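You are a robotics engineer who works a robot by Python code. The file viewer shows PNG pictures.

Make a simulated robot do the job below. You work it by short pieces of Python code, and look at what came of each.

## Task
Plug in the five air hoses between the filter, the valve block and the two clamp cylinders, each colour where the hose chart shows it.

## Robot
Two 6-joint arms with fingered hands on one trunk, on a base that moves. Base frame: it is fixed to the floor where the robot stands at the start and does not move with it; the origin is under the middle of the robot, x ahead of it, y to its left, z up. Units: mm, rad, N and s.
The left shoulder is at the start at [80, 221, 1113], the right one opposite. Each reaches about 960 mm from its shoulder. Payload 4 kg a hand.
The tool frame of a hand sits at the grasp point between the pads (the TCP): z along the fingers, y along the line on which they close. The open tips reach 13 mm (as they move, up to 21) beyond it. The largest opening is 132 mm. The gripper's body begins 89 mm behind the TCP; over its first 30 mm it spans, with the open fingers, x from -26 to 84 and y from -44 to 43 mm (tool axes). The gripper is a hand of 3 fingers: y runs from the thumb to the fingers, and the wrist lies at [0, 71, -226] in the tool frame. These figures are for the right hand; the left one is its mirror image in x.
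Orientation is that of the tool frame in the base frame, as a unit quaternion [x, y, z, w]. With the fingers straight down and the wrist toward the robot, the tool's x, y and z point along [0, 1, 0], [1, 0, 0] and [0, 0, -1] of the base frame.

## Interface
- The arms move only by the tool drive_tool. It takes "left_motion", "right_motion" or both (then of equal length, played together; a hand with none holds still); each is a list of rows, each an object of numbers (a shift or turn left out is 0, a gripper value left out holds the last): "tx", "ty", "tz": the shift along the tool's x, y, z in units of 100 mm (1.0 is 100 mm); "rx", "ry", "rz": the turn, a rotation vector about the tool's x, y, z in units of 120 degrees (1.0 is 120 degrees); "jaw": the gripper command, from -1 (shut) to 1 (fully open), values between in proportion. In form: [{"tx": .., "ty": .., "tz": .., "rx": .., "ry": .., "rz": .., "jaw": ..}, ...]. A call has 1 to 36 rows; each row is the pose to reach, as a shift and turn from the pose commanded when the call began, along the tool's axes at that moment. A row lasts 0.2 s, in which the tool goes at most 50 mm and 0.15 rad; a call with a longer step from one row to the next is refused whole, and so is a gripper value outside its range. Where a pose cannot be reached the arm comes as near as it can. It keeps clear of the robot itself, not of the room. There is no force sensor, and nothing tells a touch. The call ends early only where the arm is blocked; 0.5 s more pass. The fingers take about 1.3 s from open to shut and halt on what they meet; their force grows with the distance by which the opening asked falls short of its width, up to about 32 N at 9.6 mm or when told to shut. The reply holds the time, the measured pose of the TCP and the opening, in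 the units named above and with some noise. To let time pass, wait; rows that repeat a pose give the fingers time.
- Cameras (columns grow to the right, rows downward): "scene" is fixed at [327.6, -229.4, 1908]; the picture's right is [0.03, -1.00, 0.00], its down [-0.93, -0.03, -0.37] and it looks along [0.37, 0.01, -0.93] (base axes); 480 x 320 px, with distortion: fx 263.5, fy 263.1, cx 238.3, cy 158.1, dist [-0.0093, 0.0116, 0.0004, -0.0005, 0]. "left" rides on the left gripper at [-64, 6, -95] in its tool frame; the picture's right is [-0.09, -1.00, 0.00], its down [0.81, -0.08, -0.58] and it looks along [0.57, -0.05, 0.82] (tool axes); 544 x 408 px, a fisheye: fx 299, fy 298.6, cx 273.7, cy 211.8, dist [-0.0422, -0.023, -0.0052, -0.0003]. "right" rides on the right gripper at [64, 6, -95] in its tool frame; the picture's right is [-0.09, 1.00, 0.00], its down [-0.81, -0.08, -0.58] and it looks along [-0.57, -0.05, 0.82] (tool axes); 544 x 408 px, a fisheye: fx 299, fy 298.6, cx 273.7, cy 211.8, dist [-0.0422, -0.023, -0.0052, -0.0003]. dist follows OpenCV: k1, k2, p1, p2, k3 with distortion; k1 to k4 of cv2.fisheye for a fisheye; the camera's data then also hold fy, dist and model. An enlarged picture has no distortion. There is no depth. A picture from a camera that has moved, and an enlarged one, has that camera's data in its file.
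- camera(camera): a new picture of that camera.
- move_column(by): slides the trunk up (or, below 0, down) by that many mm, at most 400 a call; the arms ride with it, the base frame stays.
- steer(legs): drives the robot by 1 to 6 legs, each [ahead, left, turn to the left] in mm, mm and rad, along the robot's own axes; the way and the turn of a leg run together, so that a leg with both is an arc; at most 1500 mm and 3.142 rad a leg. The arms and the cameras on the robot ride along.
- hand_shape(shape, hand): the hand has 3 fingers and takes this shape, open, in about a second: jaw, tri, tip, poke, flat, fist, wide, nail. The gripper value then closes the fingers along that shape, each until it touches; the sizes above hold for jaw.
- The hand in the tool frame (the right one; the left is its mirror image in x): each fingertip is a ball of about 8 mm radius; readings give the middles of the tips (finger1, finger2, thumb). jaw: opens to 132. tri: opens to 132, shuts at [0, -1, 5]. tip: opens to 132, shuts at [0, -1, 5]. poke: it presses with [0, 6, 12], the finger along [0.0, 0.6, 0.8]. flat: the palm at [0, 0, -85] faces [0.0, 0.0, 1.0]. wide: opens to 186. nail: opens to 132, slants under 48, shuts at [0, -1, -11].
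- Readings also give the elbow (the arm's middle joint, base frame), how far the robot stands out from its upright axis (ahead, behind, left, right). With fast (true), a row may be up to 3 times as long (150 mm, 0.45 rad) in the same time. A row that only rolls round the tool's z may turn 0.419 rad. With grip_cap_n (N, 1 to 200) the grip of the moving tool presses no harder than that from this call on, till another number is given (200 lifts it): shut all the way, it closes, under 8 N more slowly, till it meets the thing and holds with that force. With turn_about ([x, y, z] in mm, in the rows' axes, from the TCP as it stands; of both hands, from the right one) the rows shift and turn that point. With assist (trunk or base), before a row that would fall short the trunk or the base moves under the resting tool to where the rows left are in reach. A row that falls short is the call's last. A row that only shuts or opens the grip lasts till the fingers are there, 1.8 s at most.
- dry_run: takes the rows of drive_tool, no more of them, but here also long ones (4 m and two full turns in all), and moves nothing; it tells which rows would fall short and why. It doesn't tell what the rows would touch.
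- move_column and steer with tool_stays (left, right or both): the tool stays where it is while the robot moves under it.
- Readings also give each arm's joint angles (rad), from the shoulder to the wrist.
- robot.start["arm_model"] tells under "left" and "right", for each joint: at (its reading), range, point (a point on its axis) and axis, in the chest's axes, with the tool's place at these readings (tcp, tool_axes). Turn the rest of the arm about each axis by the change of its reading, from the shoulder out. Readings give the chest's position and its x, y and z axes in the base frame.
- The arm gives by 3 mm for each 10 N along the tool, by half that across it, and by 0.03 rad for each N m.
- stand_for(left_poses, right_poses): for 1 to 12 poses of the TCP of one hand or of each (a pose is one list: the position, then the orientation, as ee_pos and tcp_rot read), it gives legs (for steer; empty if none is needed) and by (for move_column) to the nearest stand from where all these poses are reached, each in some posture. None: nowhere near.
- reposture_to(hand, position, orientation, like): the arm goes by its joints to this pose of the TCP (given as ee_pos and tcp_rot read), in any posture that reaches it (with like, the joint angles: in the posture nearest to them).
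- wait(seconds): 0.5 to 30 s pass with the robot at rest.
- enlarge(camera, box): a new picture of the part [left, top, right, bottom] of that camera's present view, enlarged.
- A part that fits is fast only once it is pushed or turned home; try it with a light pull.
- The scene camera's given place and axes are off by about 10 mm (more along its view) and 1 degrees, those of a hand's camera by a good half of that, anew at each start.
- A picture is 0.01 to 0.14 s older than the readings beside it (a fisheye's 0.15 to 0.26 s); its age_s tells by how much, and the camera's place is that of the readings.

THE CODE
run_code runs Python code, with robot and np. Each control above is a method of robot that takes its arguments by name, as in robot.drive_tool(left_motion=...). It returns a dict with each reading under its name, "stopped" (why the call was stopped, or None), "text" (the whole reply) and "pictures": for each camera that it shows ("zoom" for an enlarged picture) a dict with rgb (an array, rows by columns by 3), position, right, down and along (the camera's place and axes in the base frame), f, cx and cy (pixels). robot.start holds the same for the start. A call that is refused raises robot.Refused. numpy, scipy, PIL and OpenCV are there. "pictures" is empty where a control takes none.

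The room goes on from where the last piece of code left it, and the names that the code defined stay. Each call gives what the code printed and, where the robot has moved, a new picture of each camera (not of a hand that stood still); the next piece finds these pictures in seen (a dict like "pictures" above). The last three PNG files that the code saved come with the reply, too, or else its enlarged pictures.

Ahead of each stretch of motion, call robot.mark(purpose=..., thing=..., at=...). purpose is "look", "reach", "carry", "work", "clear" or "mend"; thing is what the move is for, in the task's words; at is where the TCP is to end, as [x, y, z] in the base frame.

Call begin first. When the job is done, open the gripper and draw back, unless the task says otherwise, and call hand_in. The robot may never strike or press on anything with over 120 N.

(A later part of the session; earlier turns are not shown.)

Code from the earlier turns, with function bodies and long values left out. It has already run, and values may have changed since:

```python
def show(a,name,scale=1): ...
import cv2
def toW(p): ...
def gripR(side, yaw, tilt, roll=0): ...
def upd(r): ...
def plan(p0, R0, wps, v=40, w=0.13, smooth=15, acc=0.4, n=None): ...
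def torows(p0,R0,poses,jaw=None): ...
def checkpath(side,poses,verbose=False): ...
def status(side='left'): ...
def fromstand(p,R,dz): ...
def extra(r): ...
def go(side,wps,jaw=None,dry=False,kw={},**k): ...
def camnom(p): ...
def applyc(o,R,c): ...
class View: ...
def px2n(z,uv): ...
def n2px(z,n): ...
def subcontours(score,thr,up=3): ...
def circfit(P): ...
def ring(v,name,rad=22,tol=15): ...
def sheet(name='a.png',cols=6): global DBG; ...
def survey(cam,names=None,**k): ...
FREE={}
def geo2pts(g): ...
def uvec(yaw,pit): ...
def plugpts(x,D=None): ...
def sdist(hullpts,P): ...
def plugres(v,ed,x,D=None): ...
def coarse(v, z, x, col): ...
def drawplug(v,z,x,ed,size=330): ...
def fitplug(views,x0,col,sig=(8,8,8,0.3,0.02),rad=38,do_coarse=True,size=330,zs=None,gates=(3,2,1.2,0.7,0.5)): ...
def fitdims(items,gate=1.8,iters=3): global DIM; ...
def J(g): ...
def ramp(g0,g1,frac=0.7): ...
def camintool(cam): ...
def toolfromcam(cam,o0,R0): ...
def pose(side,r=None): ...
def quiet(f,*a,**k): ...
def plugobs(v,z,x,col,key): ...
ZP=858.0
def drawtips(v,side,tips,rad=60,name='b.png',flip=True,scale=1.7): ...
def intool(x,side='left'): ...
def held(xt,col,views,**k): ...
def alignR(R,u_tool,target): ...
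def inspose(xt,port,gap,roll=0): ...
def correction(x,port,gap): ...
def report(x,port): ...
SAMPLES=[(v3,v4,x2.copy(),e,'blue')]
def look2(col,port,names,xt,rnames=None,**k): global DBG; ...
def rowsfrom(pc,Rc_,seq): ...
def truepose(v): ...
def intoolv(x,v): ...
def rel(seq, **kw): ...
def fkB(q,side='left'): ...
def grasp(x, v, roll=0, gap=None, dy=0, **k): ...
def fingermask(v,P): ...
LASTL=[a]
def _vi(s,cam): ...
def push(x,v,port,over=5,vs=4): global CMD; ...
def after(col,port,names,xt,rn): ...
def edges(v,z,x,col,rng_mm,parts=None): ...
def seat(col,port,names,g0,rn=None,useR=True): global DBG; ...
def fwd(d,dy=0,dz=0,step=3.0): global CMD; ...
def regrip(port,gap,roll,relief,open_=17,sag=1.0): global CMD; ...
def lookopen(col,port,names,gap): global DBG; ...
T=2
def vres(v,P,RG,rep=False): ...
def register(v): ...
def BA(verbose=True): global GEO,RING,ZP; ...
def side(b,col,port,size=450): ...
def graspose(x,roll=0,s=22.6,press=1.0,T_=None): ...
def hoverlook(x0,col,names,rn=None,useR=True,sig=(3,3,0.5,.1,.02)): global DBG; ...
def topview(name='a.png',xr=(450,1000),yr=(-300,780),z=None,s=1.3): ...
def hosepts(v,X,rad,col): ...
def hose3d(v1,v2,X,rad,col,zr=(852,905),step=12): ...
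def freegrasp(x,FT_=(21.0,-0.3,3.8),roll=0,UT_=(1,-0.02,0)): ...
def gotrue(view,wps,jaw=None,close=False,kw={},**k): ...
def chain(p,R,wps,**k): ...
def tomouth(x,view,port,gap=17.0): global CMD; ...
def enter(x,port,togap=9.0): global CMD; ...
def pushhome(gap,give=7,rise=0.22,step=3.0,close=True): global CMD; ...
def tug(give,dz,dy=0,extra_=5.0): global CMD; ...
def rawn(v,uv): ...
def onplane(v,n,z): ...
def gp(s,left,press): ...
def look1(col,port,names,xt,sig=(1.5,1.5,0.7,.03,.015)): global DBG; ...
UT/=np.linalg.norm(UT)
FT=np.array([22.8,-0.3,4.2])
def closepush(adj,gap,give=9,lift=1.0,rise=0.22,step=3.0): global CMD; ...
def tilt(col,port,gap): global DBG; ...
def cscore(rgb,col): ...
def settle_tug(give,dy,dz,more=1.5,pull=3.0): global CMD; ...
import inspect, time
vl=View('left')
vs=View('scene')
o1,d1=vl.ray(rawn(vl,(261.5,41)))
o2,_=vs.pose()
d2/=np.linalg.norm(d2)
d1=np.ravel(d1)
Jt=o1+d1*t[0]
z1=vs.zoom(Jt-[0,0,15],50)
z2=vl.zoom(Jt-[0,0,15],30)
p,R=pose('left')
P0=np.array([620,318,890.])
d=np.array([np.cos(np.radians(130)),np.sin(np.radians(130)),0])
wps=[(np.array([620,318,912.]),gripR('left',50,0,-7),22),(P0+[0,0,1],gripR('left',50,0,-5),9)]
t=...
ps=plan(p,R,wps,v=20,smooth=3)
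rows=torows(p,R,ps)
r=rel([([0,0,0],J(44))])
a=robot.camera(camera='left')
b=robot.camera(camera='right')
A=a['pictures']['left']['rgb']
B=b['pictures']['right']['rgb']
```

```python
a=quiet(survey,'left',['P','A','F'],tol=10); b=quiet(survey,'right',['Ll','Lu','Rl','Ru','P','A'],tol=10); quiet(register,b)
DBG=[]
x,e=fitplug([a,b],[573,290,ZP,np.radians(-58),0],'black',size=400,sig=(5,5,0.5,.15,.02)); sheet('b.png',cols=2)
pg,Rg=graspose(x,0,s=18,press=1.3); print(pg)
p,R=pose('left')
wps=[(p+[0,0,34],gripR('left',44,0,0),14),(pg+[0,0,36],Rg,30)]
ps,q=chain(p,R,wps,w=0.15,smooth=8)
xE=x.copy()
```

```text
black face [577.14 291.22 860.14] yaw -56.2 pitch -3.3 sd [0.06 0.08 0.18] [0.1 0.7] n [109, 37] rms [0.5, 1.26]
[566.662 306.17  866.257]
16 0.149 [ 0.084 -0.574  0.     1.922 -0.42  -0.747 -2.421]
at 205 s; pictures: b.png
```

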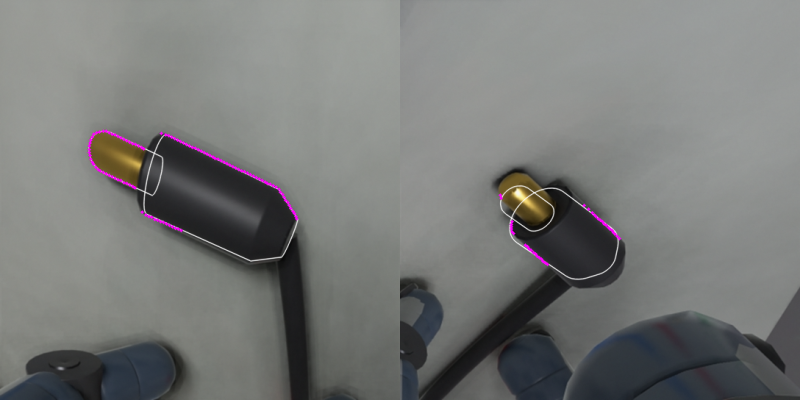

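```python
robot.mark(purpose='reach',thing='free plug of the black hose',at=list(map(float,toW(pg))))
p,R=pose('left')
r=go('left',wps,jaw=lambda n:[None]*4+[J(30)]*(n-4),w=0.15,smooth=8)
time.sleep(0.8)
a=robot.camera(camera='left'); b=robot.camera(camera='right')
A=a['pictures']['left']['rgb']; B=b['pictures']['right']['rgb']
show(np.hstack([A[::-1,::-1],B[::-1,::-1]]),'b.png',1.6)
```

```text
t 208.8 left B [564.2 306.7 903.3] gap 29.3 q [ 0.066 -0.579  0.     1.929 -0.443 -0.756 -2.388] stopped None
left joints allow a turn about the tool's z of: [0.175, -1.92]
 rows 16 err [-2.5  0.6  1. ] rot [0.003 0.001 0.007]
at 209 s; pictures: scene, left, b.png
```

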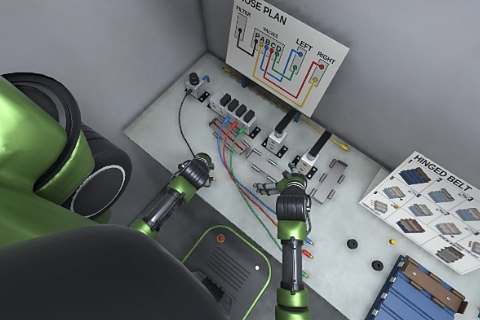

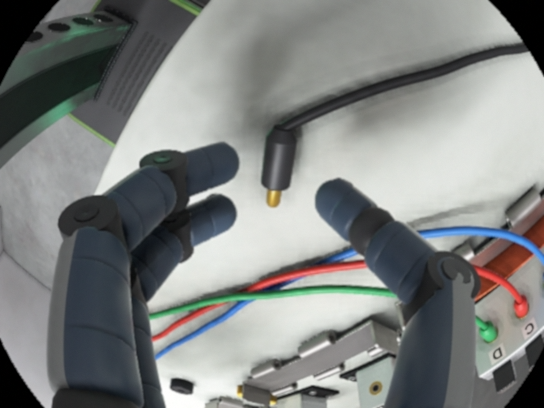

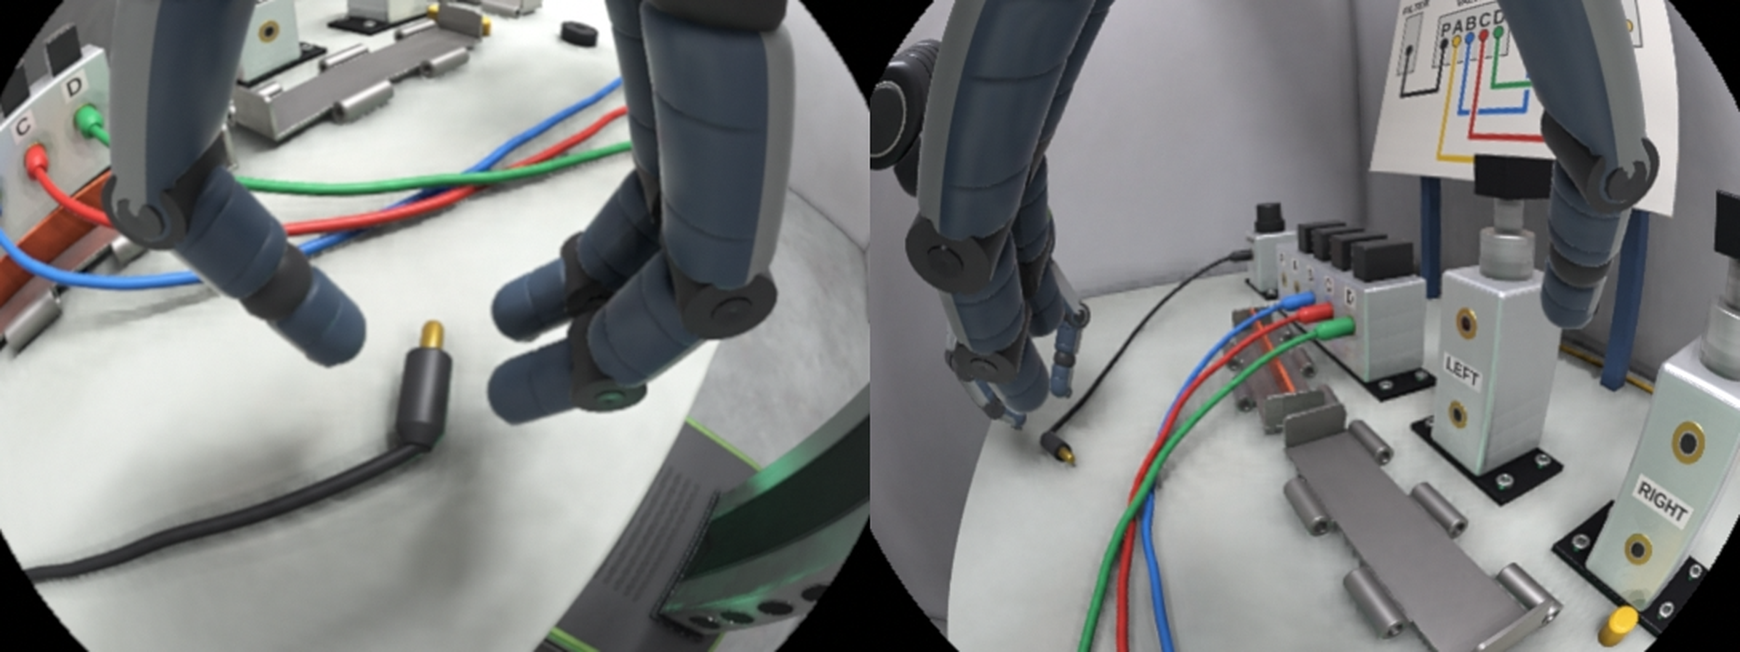

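```python
x,a=hoverlook(xE,'black',['Ll','Lu','Rl'],rn=['Ll','Lu','Rl','Ru','P','A'],sig=(4,4,0.4,.1,.02))
print(truepose(a)[0],pose('left')[0])
x1,a1=hoverlook(xE,'black',['Ll','Lu','Rl'],useR=False,sig=(4,4,0.1,.1,.02))
print(list(FREE))
```

```text
reg left ['Ll'] [ 0.48 -0.53  0.21] [ 1.4  0.8 -1.2] cost 0.5
black face [576.33 292.05 858.8 ] yaw -56.4 pitch -1.5 sd [0.07 0.1  0.11] [0.1 0.5] n [113, 60] rms [0.42, 0.77]
 in tool [18.143 -1.261 44.444] [0.998 0.011 0.055]
[564.316 307.42  902.676] [564.154 306.727 903.263]
 reg left ['Ll'] [ 0.48 -0.53  0.21] [ 1.4  0.8 -1.2] cost 0.5
black face [575.84 292.67 860.12] yaw -56.5 pitch 0.5 sd [0.08 0.1  0.1 ] [0.1 0.6] n [113] rms [0.53]
 in tool [17.391 -1.215 43.097] [1.    0.013 0.02 ]
['bL', 'rL', 'kR', 'kL', 'gL']
at 209 s; pictures: a.png
```

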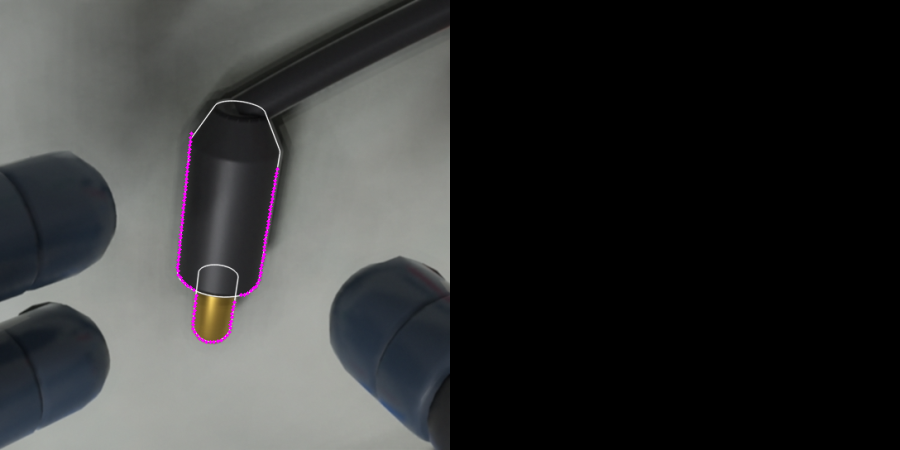

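```python
x[2]=ZP; x[4]=0
pg,Rg=graspose(x,0,s=18,press=1.3); print(pg)
robot.mark(purpose='reach',thing='free plug of the black hose',at=list(map(float,toW(pg))))
r=gotrue(a,[(pg+[0,0,12],Rg),(pg,Rg,6)],jaw=J(24),close=True,kw=dict(grip_cap_n=8),v=14,w=0.06,smooth=3)
time.sleep(0.4)
A=robot.camera(camera='left')['pictures']['left']['rgb']; B=robot.camera(camera='right')['pictures']['right']['rgb']
show(np.hstack([A[::-1,::-1],B[::-1,::-1]]),'b.png',1.6)
```

```text
[565.896 307.026 865.22 ]
t 211.6 left B [567.7 302.7 865. ] gap 11.7 q [ 0.072 -0.541  0.     1.791 -0.469 -0.656 -2.351] stopped None
left joints allow a turn about the tool's z of: [0.175, -2.443]
[[-12.0, 13.1, 4.9], [12.5, 12.8, 5.0], [0.5, -15.3, 4.3]] 7
at 212 s; pictures: scene, left, b.png
```

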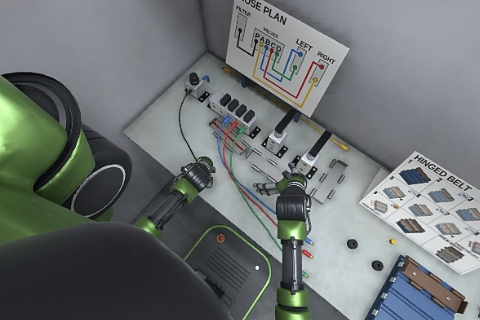

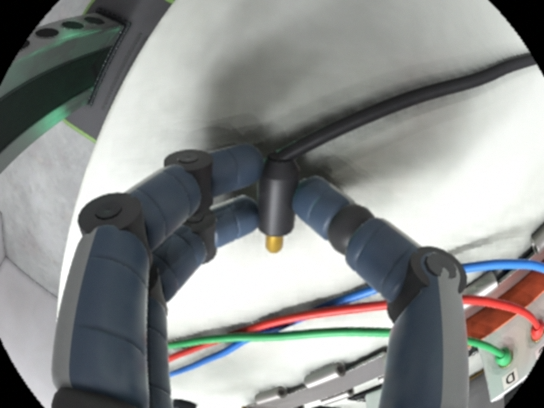

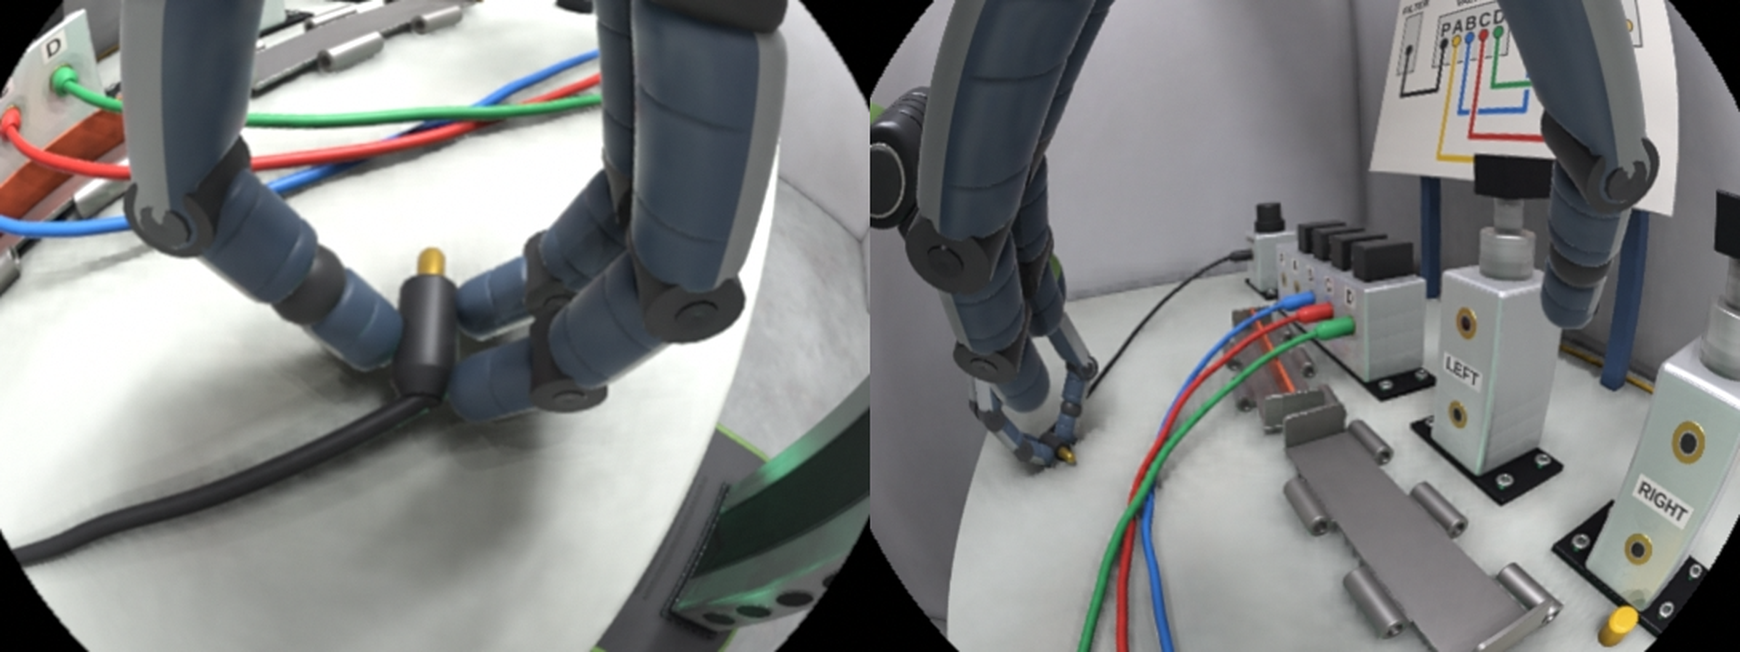

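```python
robot.mark(purpose='carry',thing='free plug of the black hose to port P',at=list(map(float,toW([785,491,909]))))
r=rel([([0,0,3],None),([0,1,10],None),([0,3,20],None),([1,6,32],None)])
time.sleep(0.8)
a=View('left'); DBG=[]
xh,xt=held((np.array([16.5,-0.5,7.0]),np.array([1,0,0.0])),'black',[a],do_coarse=False,sig=(2,1,1,.06,.05)); sheet('a.png',cols=1)
```

```text
t 213.7 left B [568.3 310.7 897. ] gap 11.7 q [ 0.119 -0.565  0.     1.901 -0.387 -0.714 -2.473] stopped None
left joints allow a turn about the tool's z of: [0.175, -2.094]
 moved [ 0.6   7.99 32.02] [[-12.0, 13.1, 4.9], [12.5, 12.8, 5.0], [0.5, -15.3, 4.3]]
black face [578.03 297.76 892.75] yaw -54.7 pitch 2.6 sd [0.21 0.25 0.36] [0.2 0.6] n [77] rms [0.48]
 in tool [15.95 -1.08  4.92] [ 0.999 -0.037 -0.005]
at 214 s; pictures: scene, left, a.png
```

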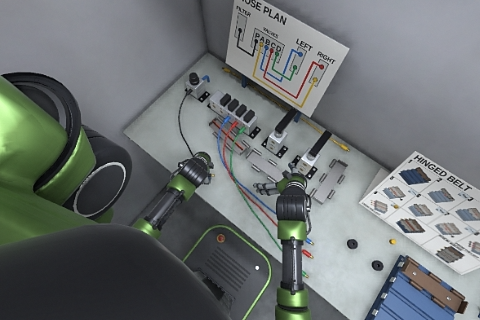

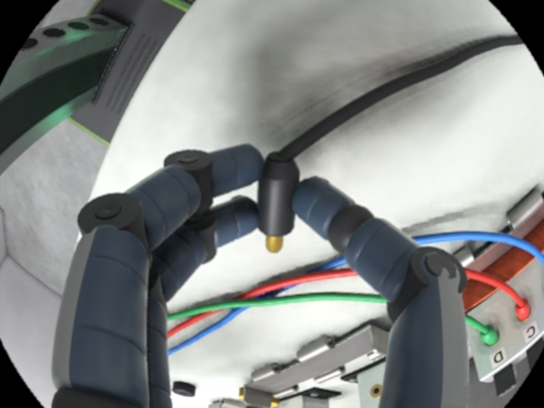

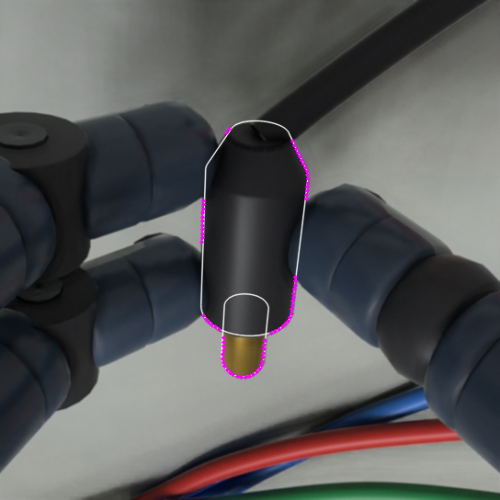

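```python
pi_,Ri=inspose(xt,'P',24,0); print(pi_)
p,R=pose('left')
wps=[(np.array([600,390,928.]),gripR('left',-35,T,0),32),(np.array([690,480,925.]),gripR('left',-8,T,0),32),(pi_-[30,0,-3],Ri,22),(pi_,Ri,10)]
ps,q=chain(p,R,wps,smooth=12)
r=go('left',wps,smooth=12)
time.sleep(0.8)
x=look2('black','P',['P','A','F'],xt,rnames=['Ll','Lu','Rl','Ru','P','A'],do_coarse=False,sig=(2,2,2,.05,.05))
```

```text
[786.279 490.593 907.075]
16 0.518 [ 0.34   0.26   0.     1.151 -0.691 -1.197 -1.786]
t 218.0 left B [786.8 491.  906. ] gap 12.3 q [ 0.339  0.246  0.     1.176 -0.689 -1.208 -1.789] stopped None
left joints allow a turn about the tool's z of: [0.873, -5.061]
 rows 16 err [ 0.6  0.4 -1.1] rot [0.001 0.003 0.002]
 reg left ['P', 'F'] [0.05 0.07 1.68] [ 0.1  0.9 -0.3] cost 1.6
 reg right ['Ll', 'Lu', 'Rl', 'Ru', 'P', 'A'] [0.16 1.28 0.73] [-0.8 -1.2  0. ] cost 2.7
black face [803.52 491.97 900.  ] yaw 0.7 pitch -1.1 sd [0.17 0.06 0.22] [0.1 0.5] n [72, 9] rms [0.43, 0.5]
 P: face gap 22.72; tip off y 1.23 z -2.33; face off y 0.99 z -2.08; yaw 1.1 pitch -1.1
 in tool [16.671 -1.69   5.886] [ 0.998 -0.054  0.012]
at 218 s; pictures: scene, left, a.png
```

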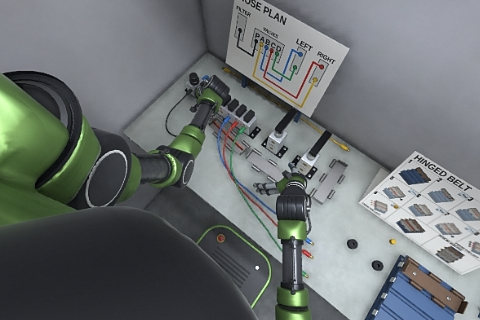

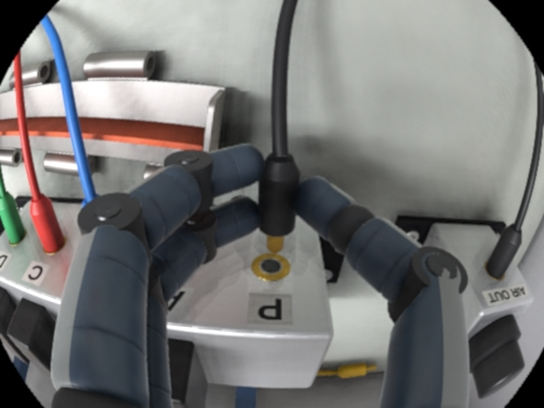

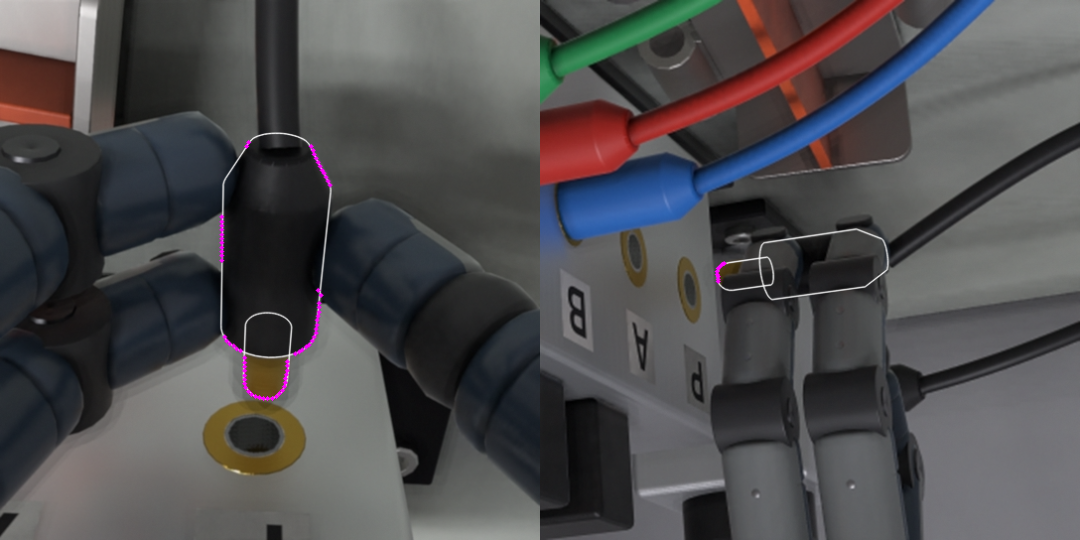

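```python
a,b=SAMPLES[-1][:2]
print(intoolv(x,a))
DBG=[]; tipc=x[:3]+uvec(x[3],x[4])*12
z=b.zoom(tipc,16); d=z['rgb'].copy()
for dz in(-2,0,2):
    cs=[x[:3]+uvec(x[3],x[4])*13.5+[0,4*np.cos(t),4*np.sin(t)+dz] for t in np.linspace(0,6.28,24)]
    if dz==0:
        for u in n2px(z,b.nrm(np.array(cs))): cv2.circle(d,(int(u[0]),int(u[1])),1,(255,0,255),-1)
show(np.hstack([z['rgb'][::-1,::-1],d[::-1,::-1]]),'b.png',1.5)
x1,a1=look1('black','P',['P','A','F'],intoolv(x,a),sig=(2,1.5,2,.03,.03))
```

```text
(array([15.682, -1.438,  4.541]), array([ 0.999, -0.053,  0.012]))
 reg left ['P', 'F'] [0.05 0.07 1.67] [ 0.1  0.8 -0.3] cost 1.5
black face [803.4  491.97 900.21] yaw 0.7 pitch -1.2 sd [0.25 0.06 0.32] [0.1 0.6] n [74] rms [0.39]
 P: face gap 22.85; tip off y 1.24 z -2.14; face off y 1.00 z -1.87; yaw 1.0 pitch -1.2
 true in tool [15.56 -1.44  4.34] [ 0.999 -0.053  0.013]
at 218 s; pictures: b.png, a.png
```

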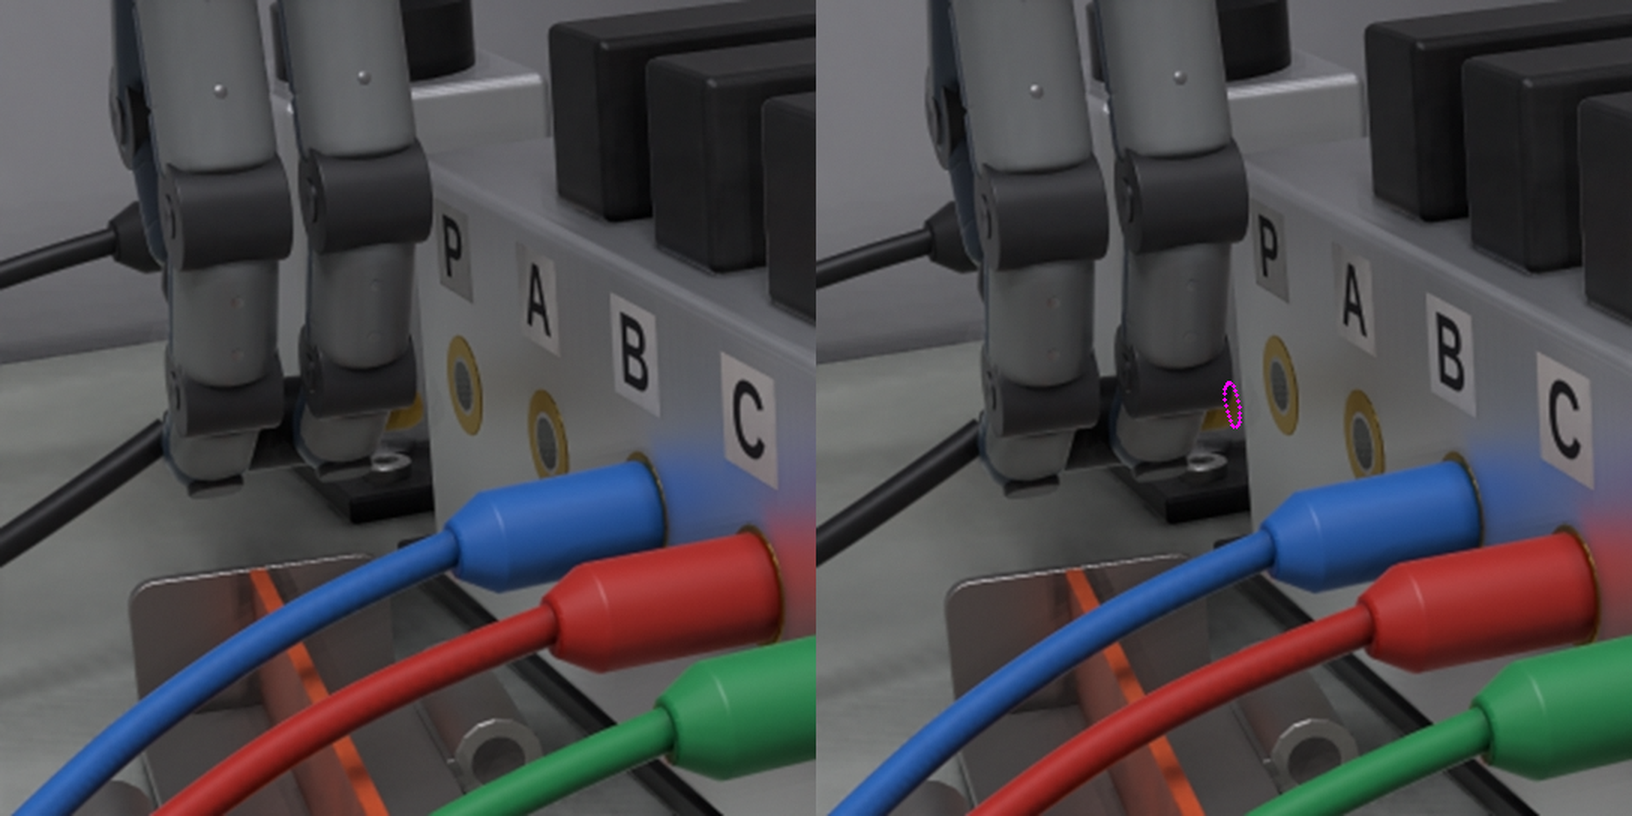

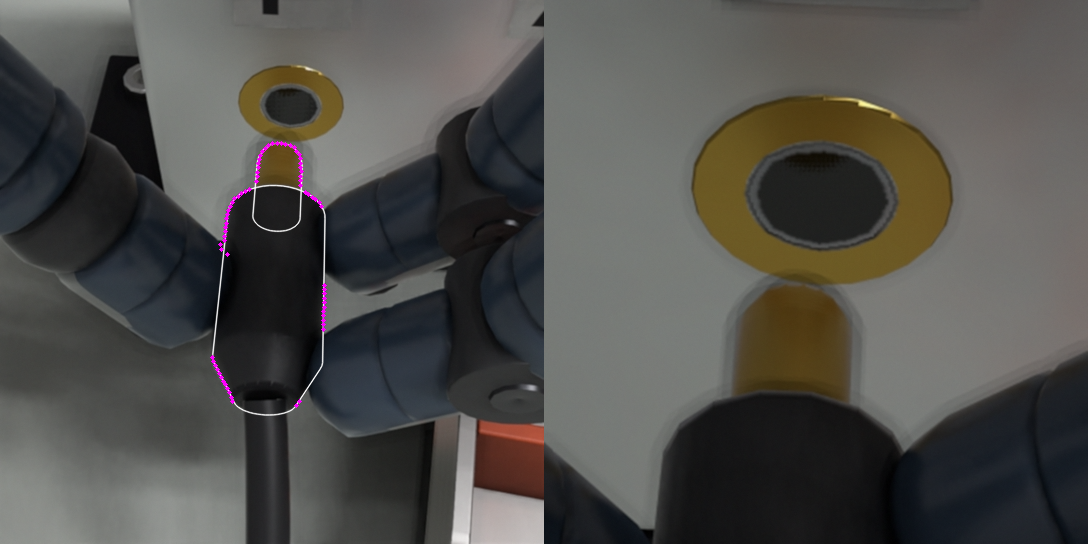

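```python
robot.mark(purpose='work',thing='black hose plug into port P',at=list(map(float,toW([803,490,907]))))
xt=tomouth(x,a,'P',17.0)
time.sleep(0.4)
x=look2('black','P',['P','A','F'],xt,rnames=['Ll','Lu','Rl','Ru','P','A'],do_coarse=False,sig=(2,2,2,.04,.03)); a=SAMPLES[-1][0]; print(intoolv(x,a))
x1,a1=look1('black','P',['P','A','F'],xt)
```

```text
t 219.0 left B [792.7 489.4 906.6] gap 12.3 q [ 0.335  0.246  0.     1.18  -0.682 -1.189 -1.791] stopped None
left joints allow a turn about the tool's z of: [0.873, -5.061]
 reg left ['P', 'F'] [ 0.25 -0.62 -0.72] [0.4 1.7 0.4] cost 0.8
 reg right ['Ll', 'Lu', 'Rl', 'Ru', 'P', 'A'] [0.22 1.38 0.64] [-1.  -1.1 -0. ] cost 2.7
black face [807.27 490.38 902.74] yaw -0.2 pitch -0.2 sd [0.17 0.07 0.2 ] [0.2 0.5] n [64, 12] rms [0.46, 0.65]
 P: face gap 18.96; tip off y -0.53 z 0.61; face off y -0.58 z 0.66; yaw 0.2 pitch -0.2
 in tool [14.477 -1.826  4.028] [ 0.998 -0.054  0.016]
(array([15.48 , -1.452,  4.231]), array([ 0.998, -0.054,  0.015]))
 reg left ['P', 'F'] [ 0.25 -0.62 -0.73] [0.4 1.7 0.4] cost 0.8
black face [807.35 490.42 902.69] yaw -0.0 pitch 0.2 sd [0.24 0.06 0.3 ] [0.2 0.5] n [66] rms [0.38]
 P: face gap 18.89; tip off y -0.46 z 0.67; face off y -0.53 z 0.61; yaw 0.3 pitch 0.2
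 true in tool [15.55 -1.5   4.28] [ 0.998 -0.056  0.007]
at 219 s; pictures: scene, left, a.png
```

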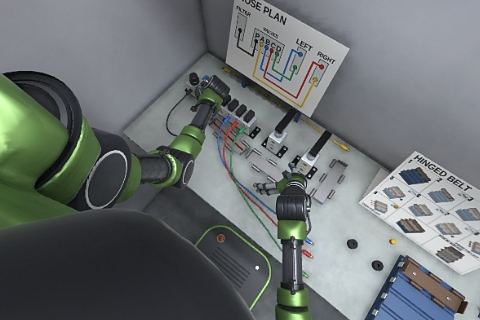

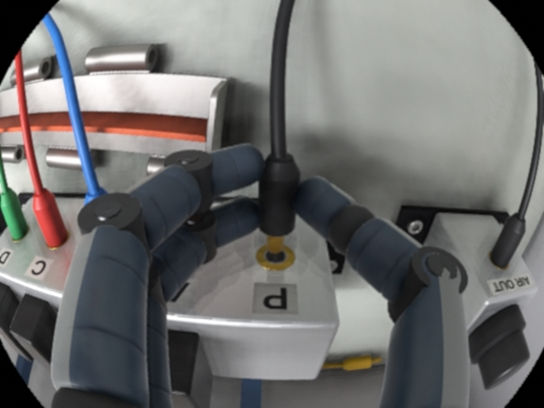

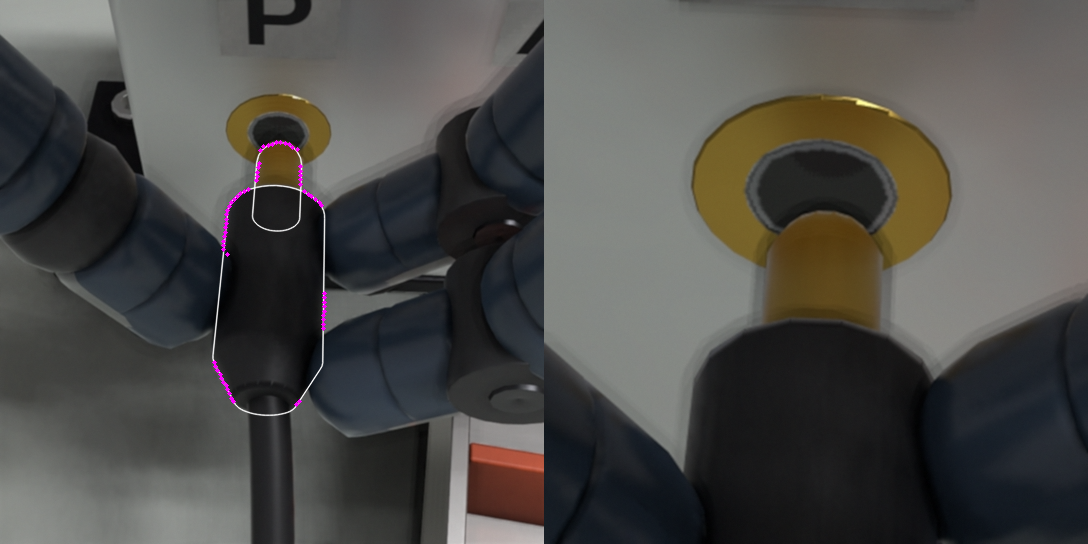

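```python
CMD=truepose(a1)[0]
enter(x1,'P',togap=7.5)
g=seat('black','P',['P','A','F'],8,rn=['Ll','Lu','Rl','Ru','A'])
```

```text
t 220.7 left B [800.  491.4 905.7] gap 12.1 q [ 0.332  0.279  0.     1.131 -0.688 -1.182 -1.778] stopped None
left joints allow a turn about the tool's z of: [0.873, -1.745]
 moved [ 7.37  1.97 -0.91] [[-12.0, 13.1, 4.9], [12.5, 12.8, 5.0], [0.5, -15.3, 4.3]]
 P gap by rim 10.20 hand [800.8 491.1 906.1] give [ 2.3 -0.9  0. ] face in tool x 15.2 chest [ 278.    36.  1575.6]
at 221 s; pictures: scene, left, b.png
```

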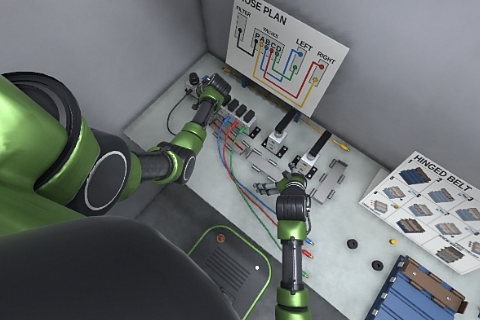

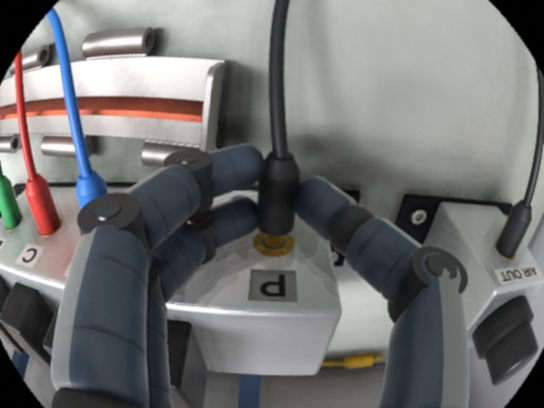

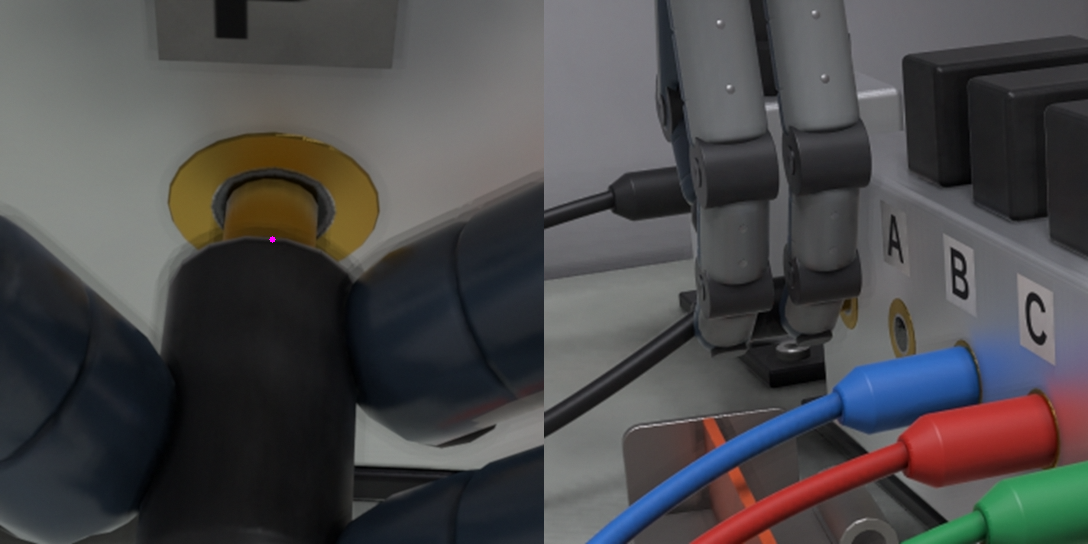

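```python
fwd(4.2,dy=-0.3,dz=0.3)
g=seat('black','P',['P','A','F'],7,rn=['Ll','Lu','Rl','Ru','A'])
```

```text
t 221.5 left B [805.1 490.1 906.5] gap 12.5 q [ 0.328  0.291  0.     1.114 -0.689 -1.18  -1.773] stopped None
left joints allow a turn about the tool's z of: [0.873, -1.571]
 moved [ 5.06 -1.28  0.83] [[-12.0, 13.1, 4.9], [12.5, 12.8, 5.0], [-0.7, -15.0, 3.2]]
 P gap by rim 6.40 hand [804.5 491.1 906.4] give [ 2.8 -1.2 -0. ] face in tool x 15.3 chest [ 277.9   36.1 1575.6]
at 222 s; pictures: scene, b.png
```

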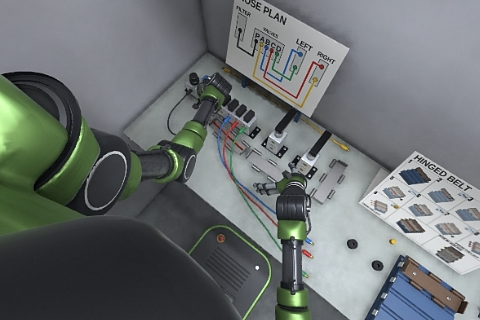

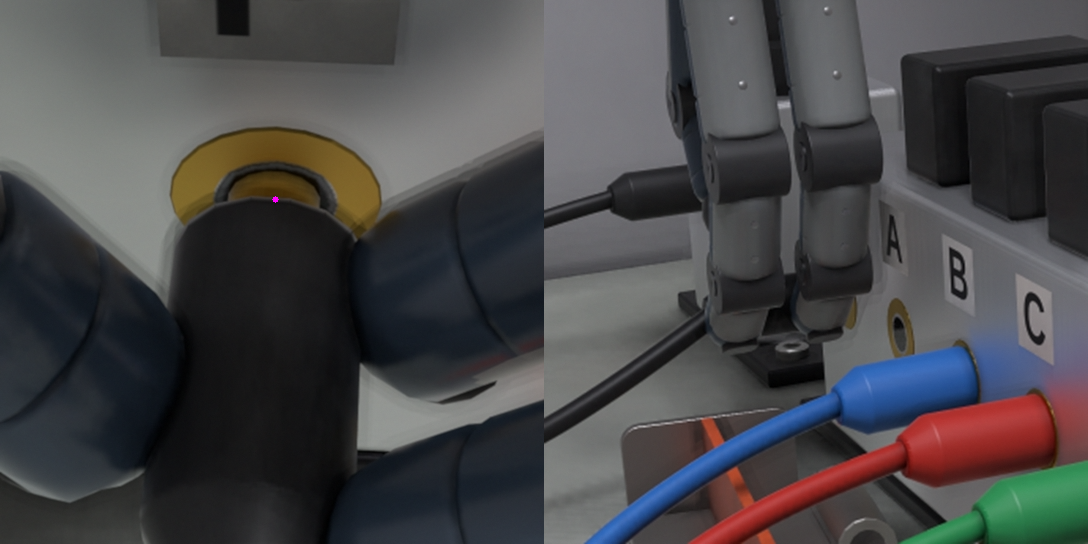

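```python
print(LASTL[0].t if hasattr(LASTL[0],'t') else None, truepose(LASTL[0])[0])
regrip('P',6.2,0,2.5,sag=0.5)
xo,ao=lookopen('black','P',['P','A','F'],6.2)
```

```text
221.5 [804.472 491.109 906.442]
t 222.6 left B [798.8 491.6 906.3] gap 15.6 q [ 0.342  0.246  0.     1.176 -0.677 -1.141 -1.806] stopped None
left joints allow a turn about the tool's z of: [0.873, -5.236]
[[-11.5, 14.8, 5.5], [12.4, 14.8, 6.2], [-0.2, -16.2, 3.2]]
 reg left ['P', 'F'] [0.34 0.93 1.07] [-0.7 -0.8 -1. ] cost 1.3
black face [819.72 490.97 902.12] yaw -0.8 pitch 1.7 sd [0.26 0.05 0.24] [0.2 0.8] n [66] rms [0.78]
 P: face gap 6.52; tip off y -0.02 z 0.43; face off y 0.09 z 0.05; yaw -0.5 pitch 1.7
 in tool [19.34  -0.884  4.614] [ 0.997 -0.078  0.007] axis at x=0 [0.    0.632 4.475] give [-3.   0.8 -0.9]
at 223 s; pictures: scene, left, a.png
```

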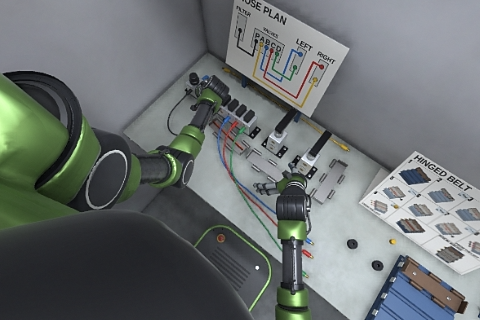

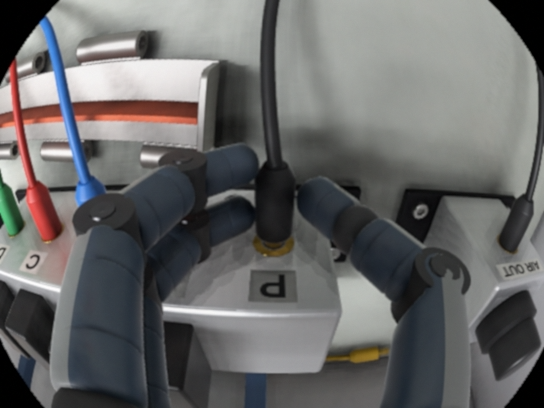

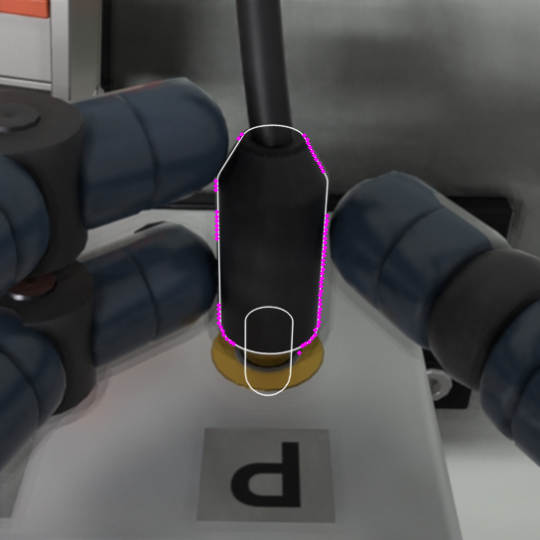

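```python
print(UT,FT)
closepush([-3.2,-0.4,0],6.3,give=11,lift=0.3)
g=seat('black','P',['P','A','F'],3,rn=['Ll','Lu','Rl','Ru','A'])
```

```text
[ 0.996 -0.085  0.03 ] [22.8 -0.3  4.2]
t 224.7 left B [804.1 492.2 907.4] gap 9.5 q [ 0.332  0.276  0.     1.133 -0.684 -1.152 -1.799] stopped None
left joints allow a turn about the tool's z of: [0.873, -1.745]
 moved [5.32 0.53 1.17] [[-12.2, 10.5, 5.8], [12.0, 13.3, 5.0], [0.2, -12.1, 2.8]]
 P gap by rim 1.40 hand [802.3 492.1 906.5] give [9.  0.1 1.3] face in tool x 22.4 chest [ 275.3   36.7 1575.1]
at 225 s; pictures: scene, left, b.png
```

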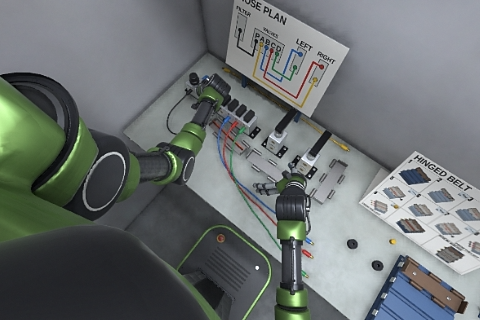

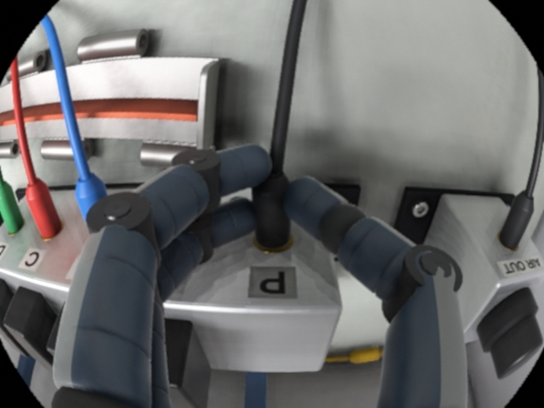

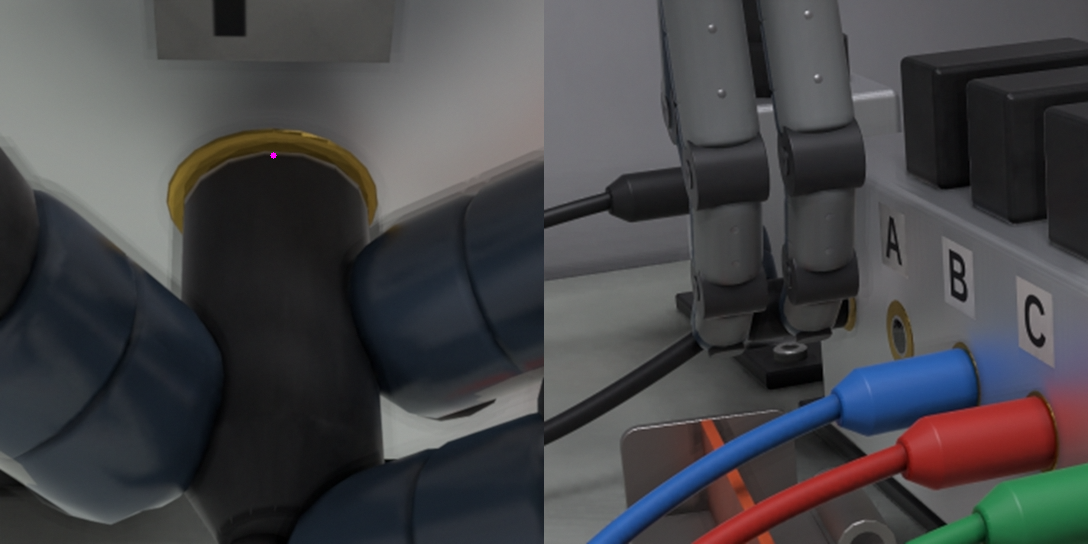

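```python
fwd(2.5,dy=-0.3,dz=0.8)
g=seat('black','P',['P','A','F'],3,rn=['Ll','Lu','Rl','Ru','A'])
```

```text
t 225.1 left B [804.2 492.2 907.6] gap 9.4 q [ 0.332  0.279  0.     1.129 -0.686 -1.152 -1.798] stopped None
left joints allow a turn about the tool's z of: [0.873, -1.571]
 moved [0.15 0.06 0.15] [[-12.2, 10.5, 5.8], [12.0, 13.3, 5.0], [0.2, -12.1, 2.8]]
 P gap by rim 0.80 hand [803.6 492.1 906.6] give [10.2 -0.2  2. ] face in tool x 21.8 chest [ 274.4   37.4 1577.3]
at 225 s; pictures: scene, b.png
```

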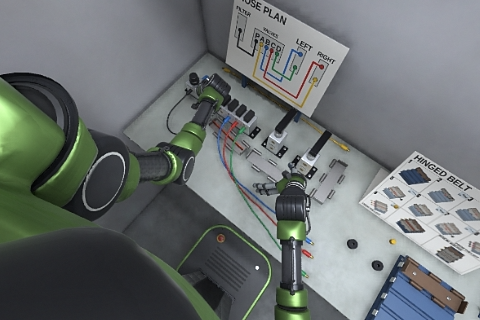

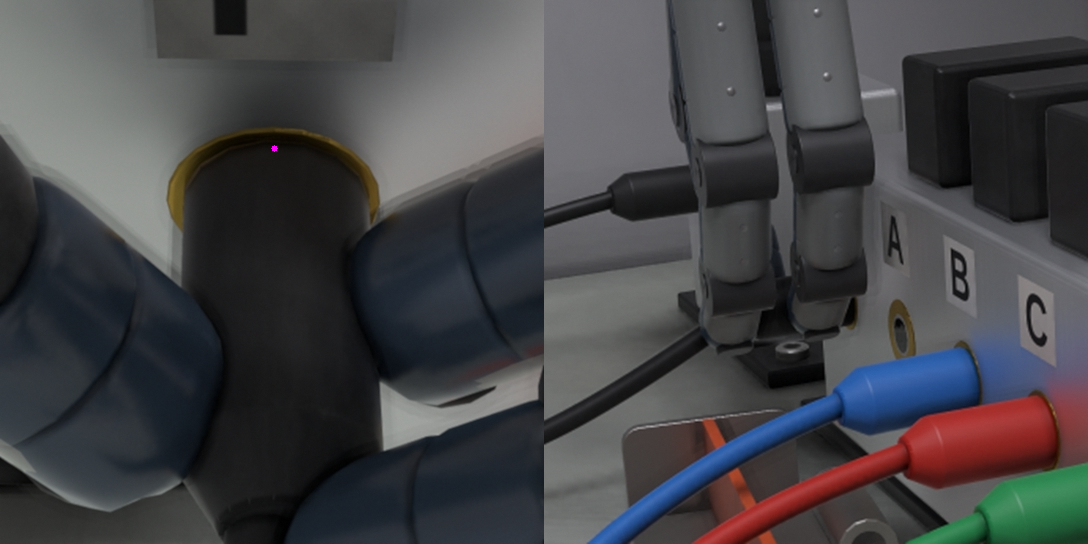

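```python
settle_tug(10.2,-0.2,2.0,more=0,pull=4.0)
g=seat('black','P',['P','A','F'],3,rn=['Ll','Lu','Rl','Ru','A'])
```

```text
t 226.1 left B [803.  491.4 907.1] gap 9.5 q [ 0.339  0.253  0.     1.169 -0.675 -1.143 -1.805] stopped None
left joints allow a turn about the tool's z of: [0.873, -5.061]
 moved [-1.26 -0.83 -0.49] [[-11.9, 10.7, 5.6], [12.0, 13.3, 5.0], [0.2, -12.1, 2.8]]
 P gap by rim 0.50 hand [802.7 492.1 906.9] give [-3.1  0.  -0.3] face in tool x 22.9 chest [ 278.7   37.5 1576.1]
at 226 s; pictures: scene, b.png
```

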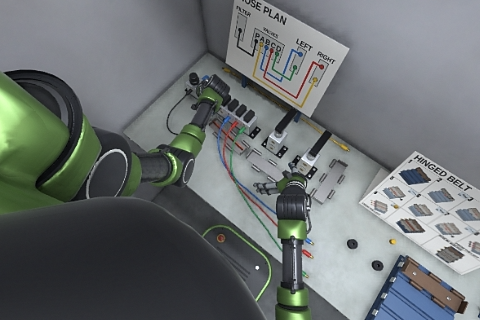

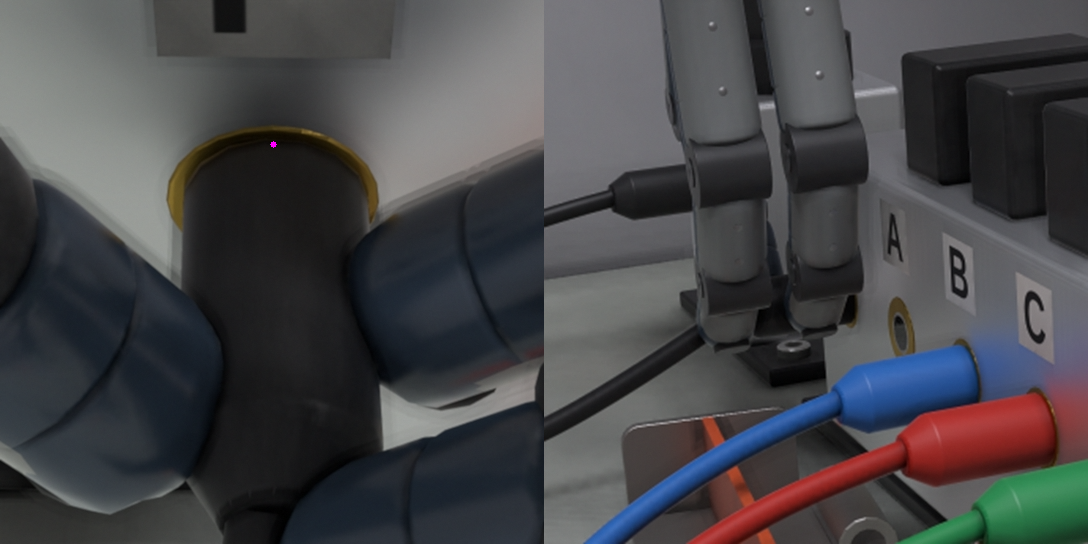

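```python
robot.mark(purpose='clear',thing='black hose plug in port P',at=list(map(float,toW([790,491,945]))))
r=rel([([0,0,0],J(24)),([-1,0,8],None),([-4,0,22],None),([-10,0,38],None)])
time.sleep(0.6)
b=quiet(survey,'right',['Ll','Lu','Rl','Ru','A'],tol=10); quiet(register,b); DBG=[]
side(b,'black','P'); sheet('a.png',cols=1)
vs=topview('b.png')
```

```text
t 228.1 left B [789.8 489.3 943.7] gap 24.0 q [ 0.347  0.199  0.     1.354 -0.637 -1.243 -1.899] stopped None
left joints allow a turn about the tool's z of: [0.873, -1.745]
 moved [-13.21  -2.12  36.64] [[-11.5, 21.4, 5.1], [11.9, 19.8, 5.4], [0.0, -21.1, 4.3]]
black face [825.67 490.85 902.09] yaw -0.1 pitch 0.6 sd [0.25 0.29 0.13] [1.1 0.5] n [76] rms [0.2]
 P: face gap 0.56; tip off y 0.06 z 0.13; face off y 0.01 z 0.01; yaw 0.2 pitch 0.6
at 228 s; pictures: scene, left, a.png, b.png
```

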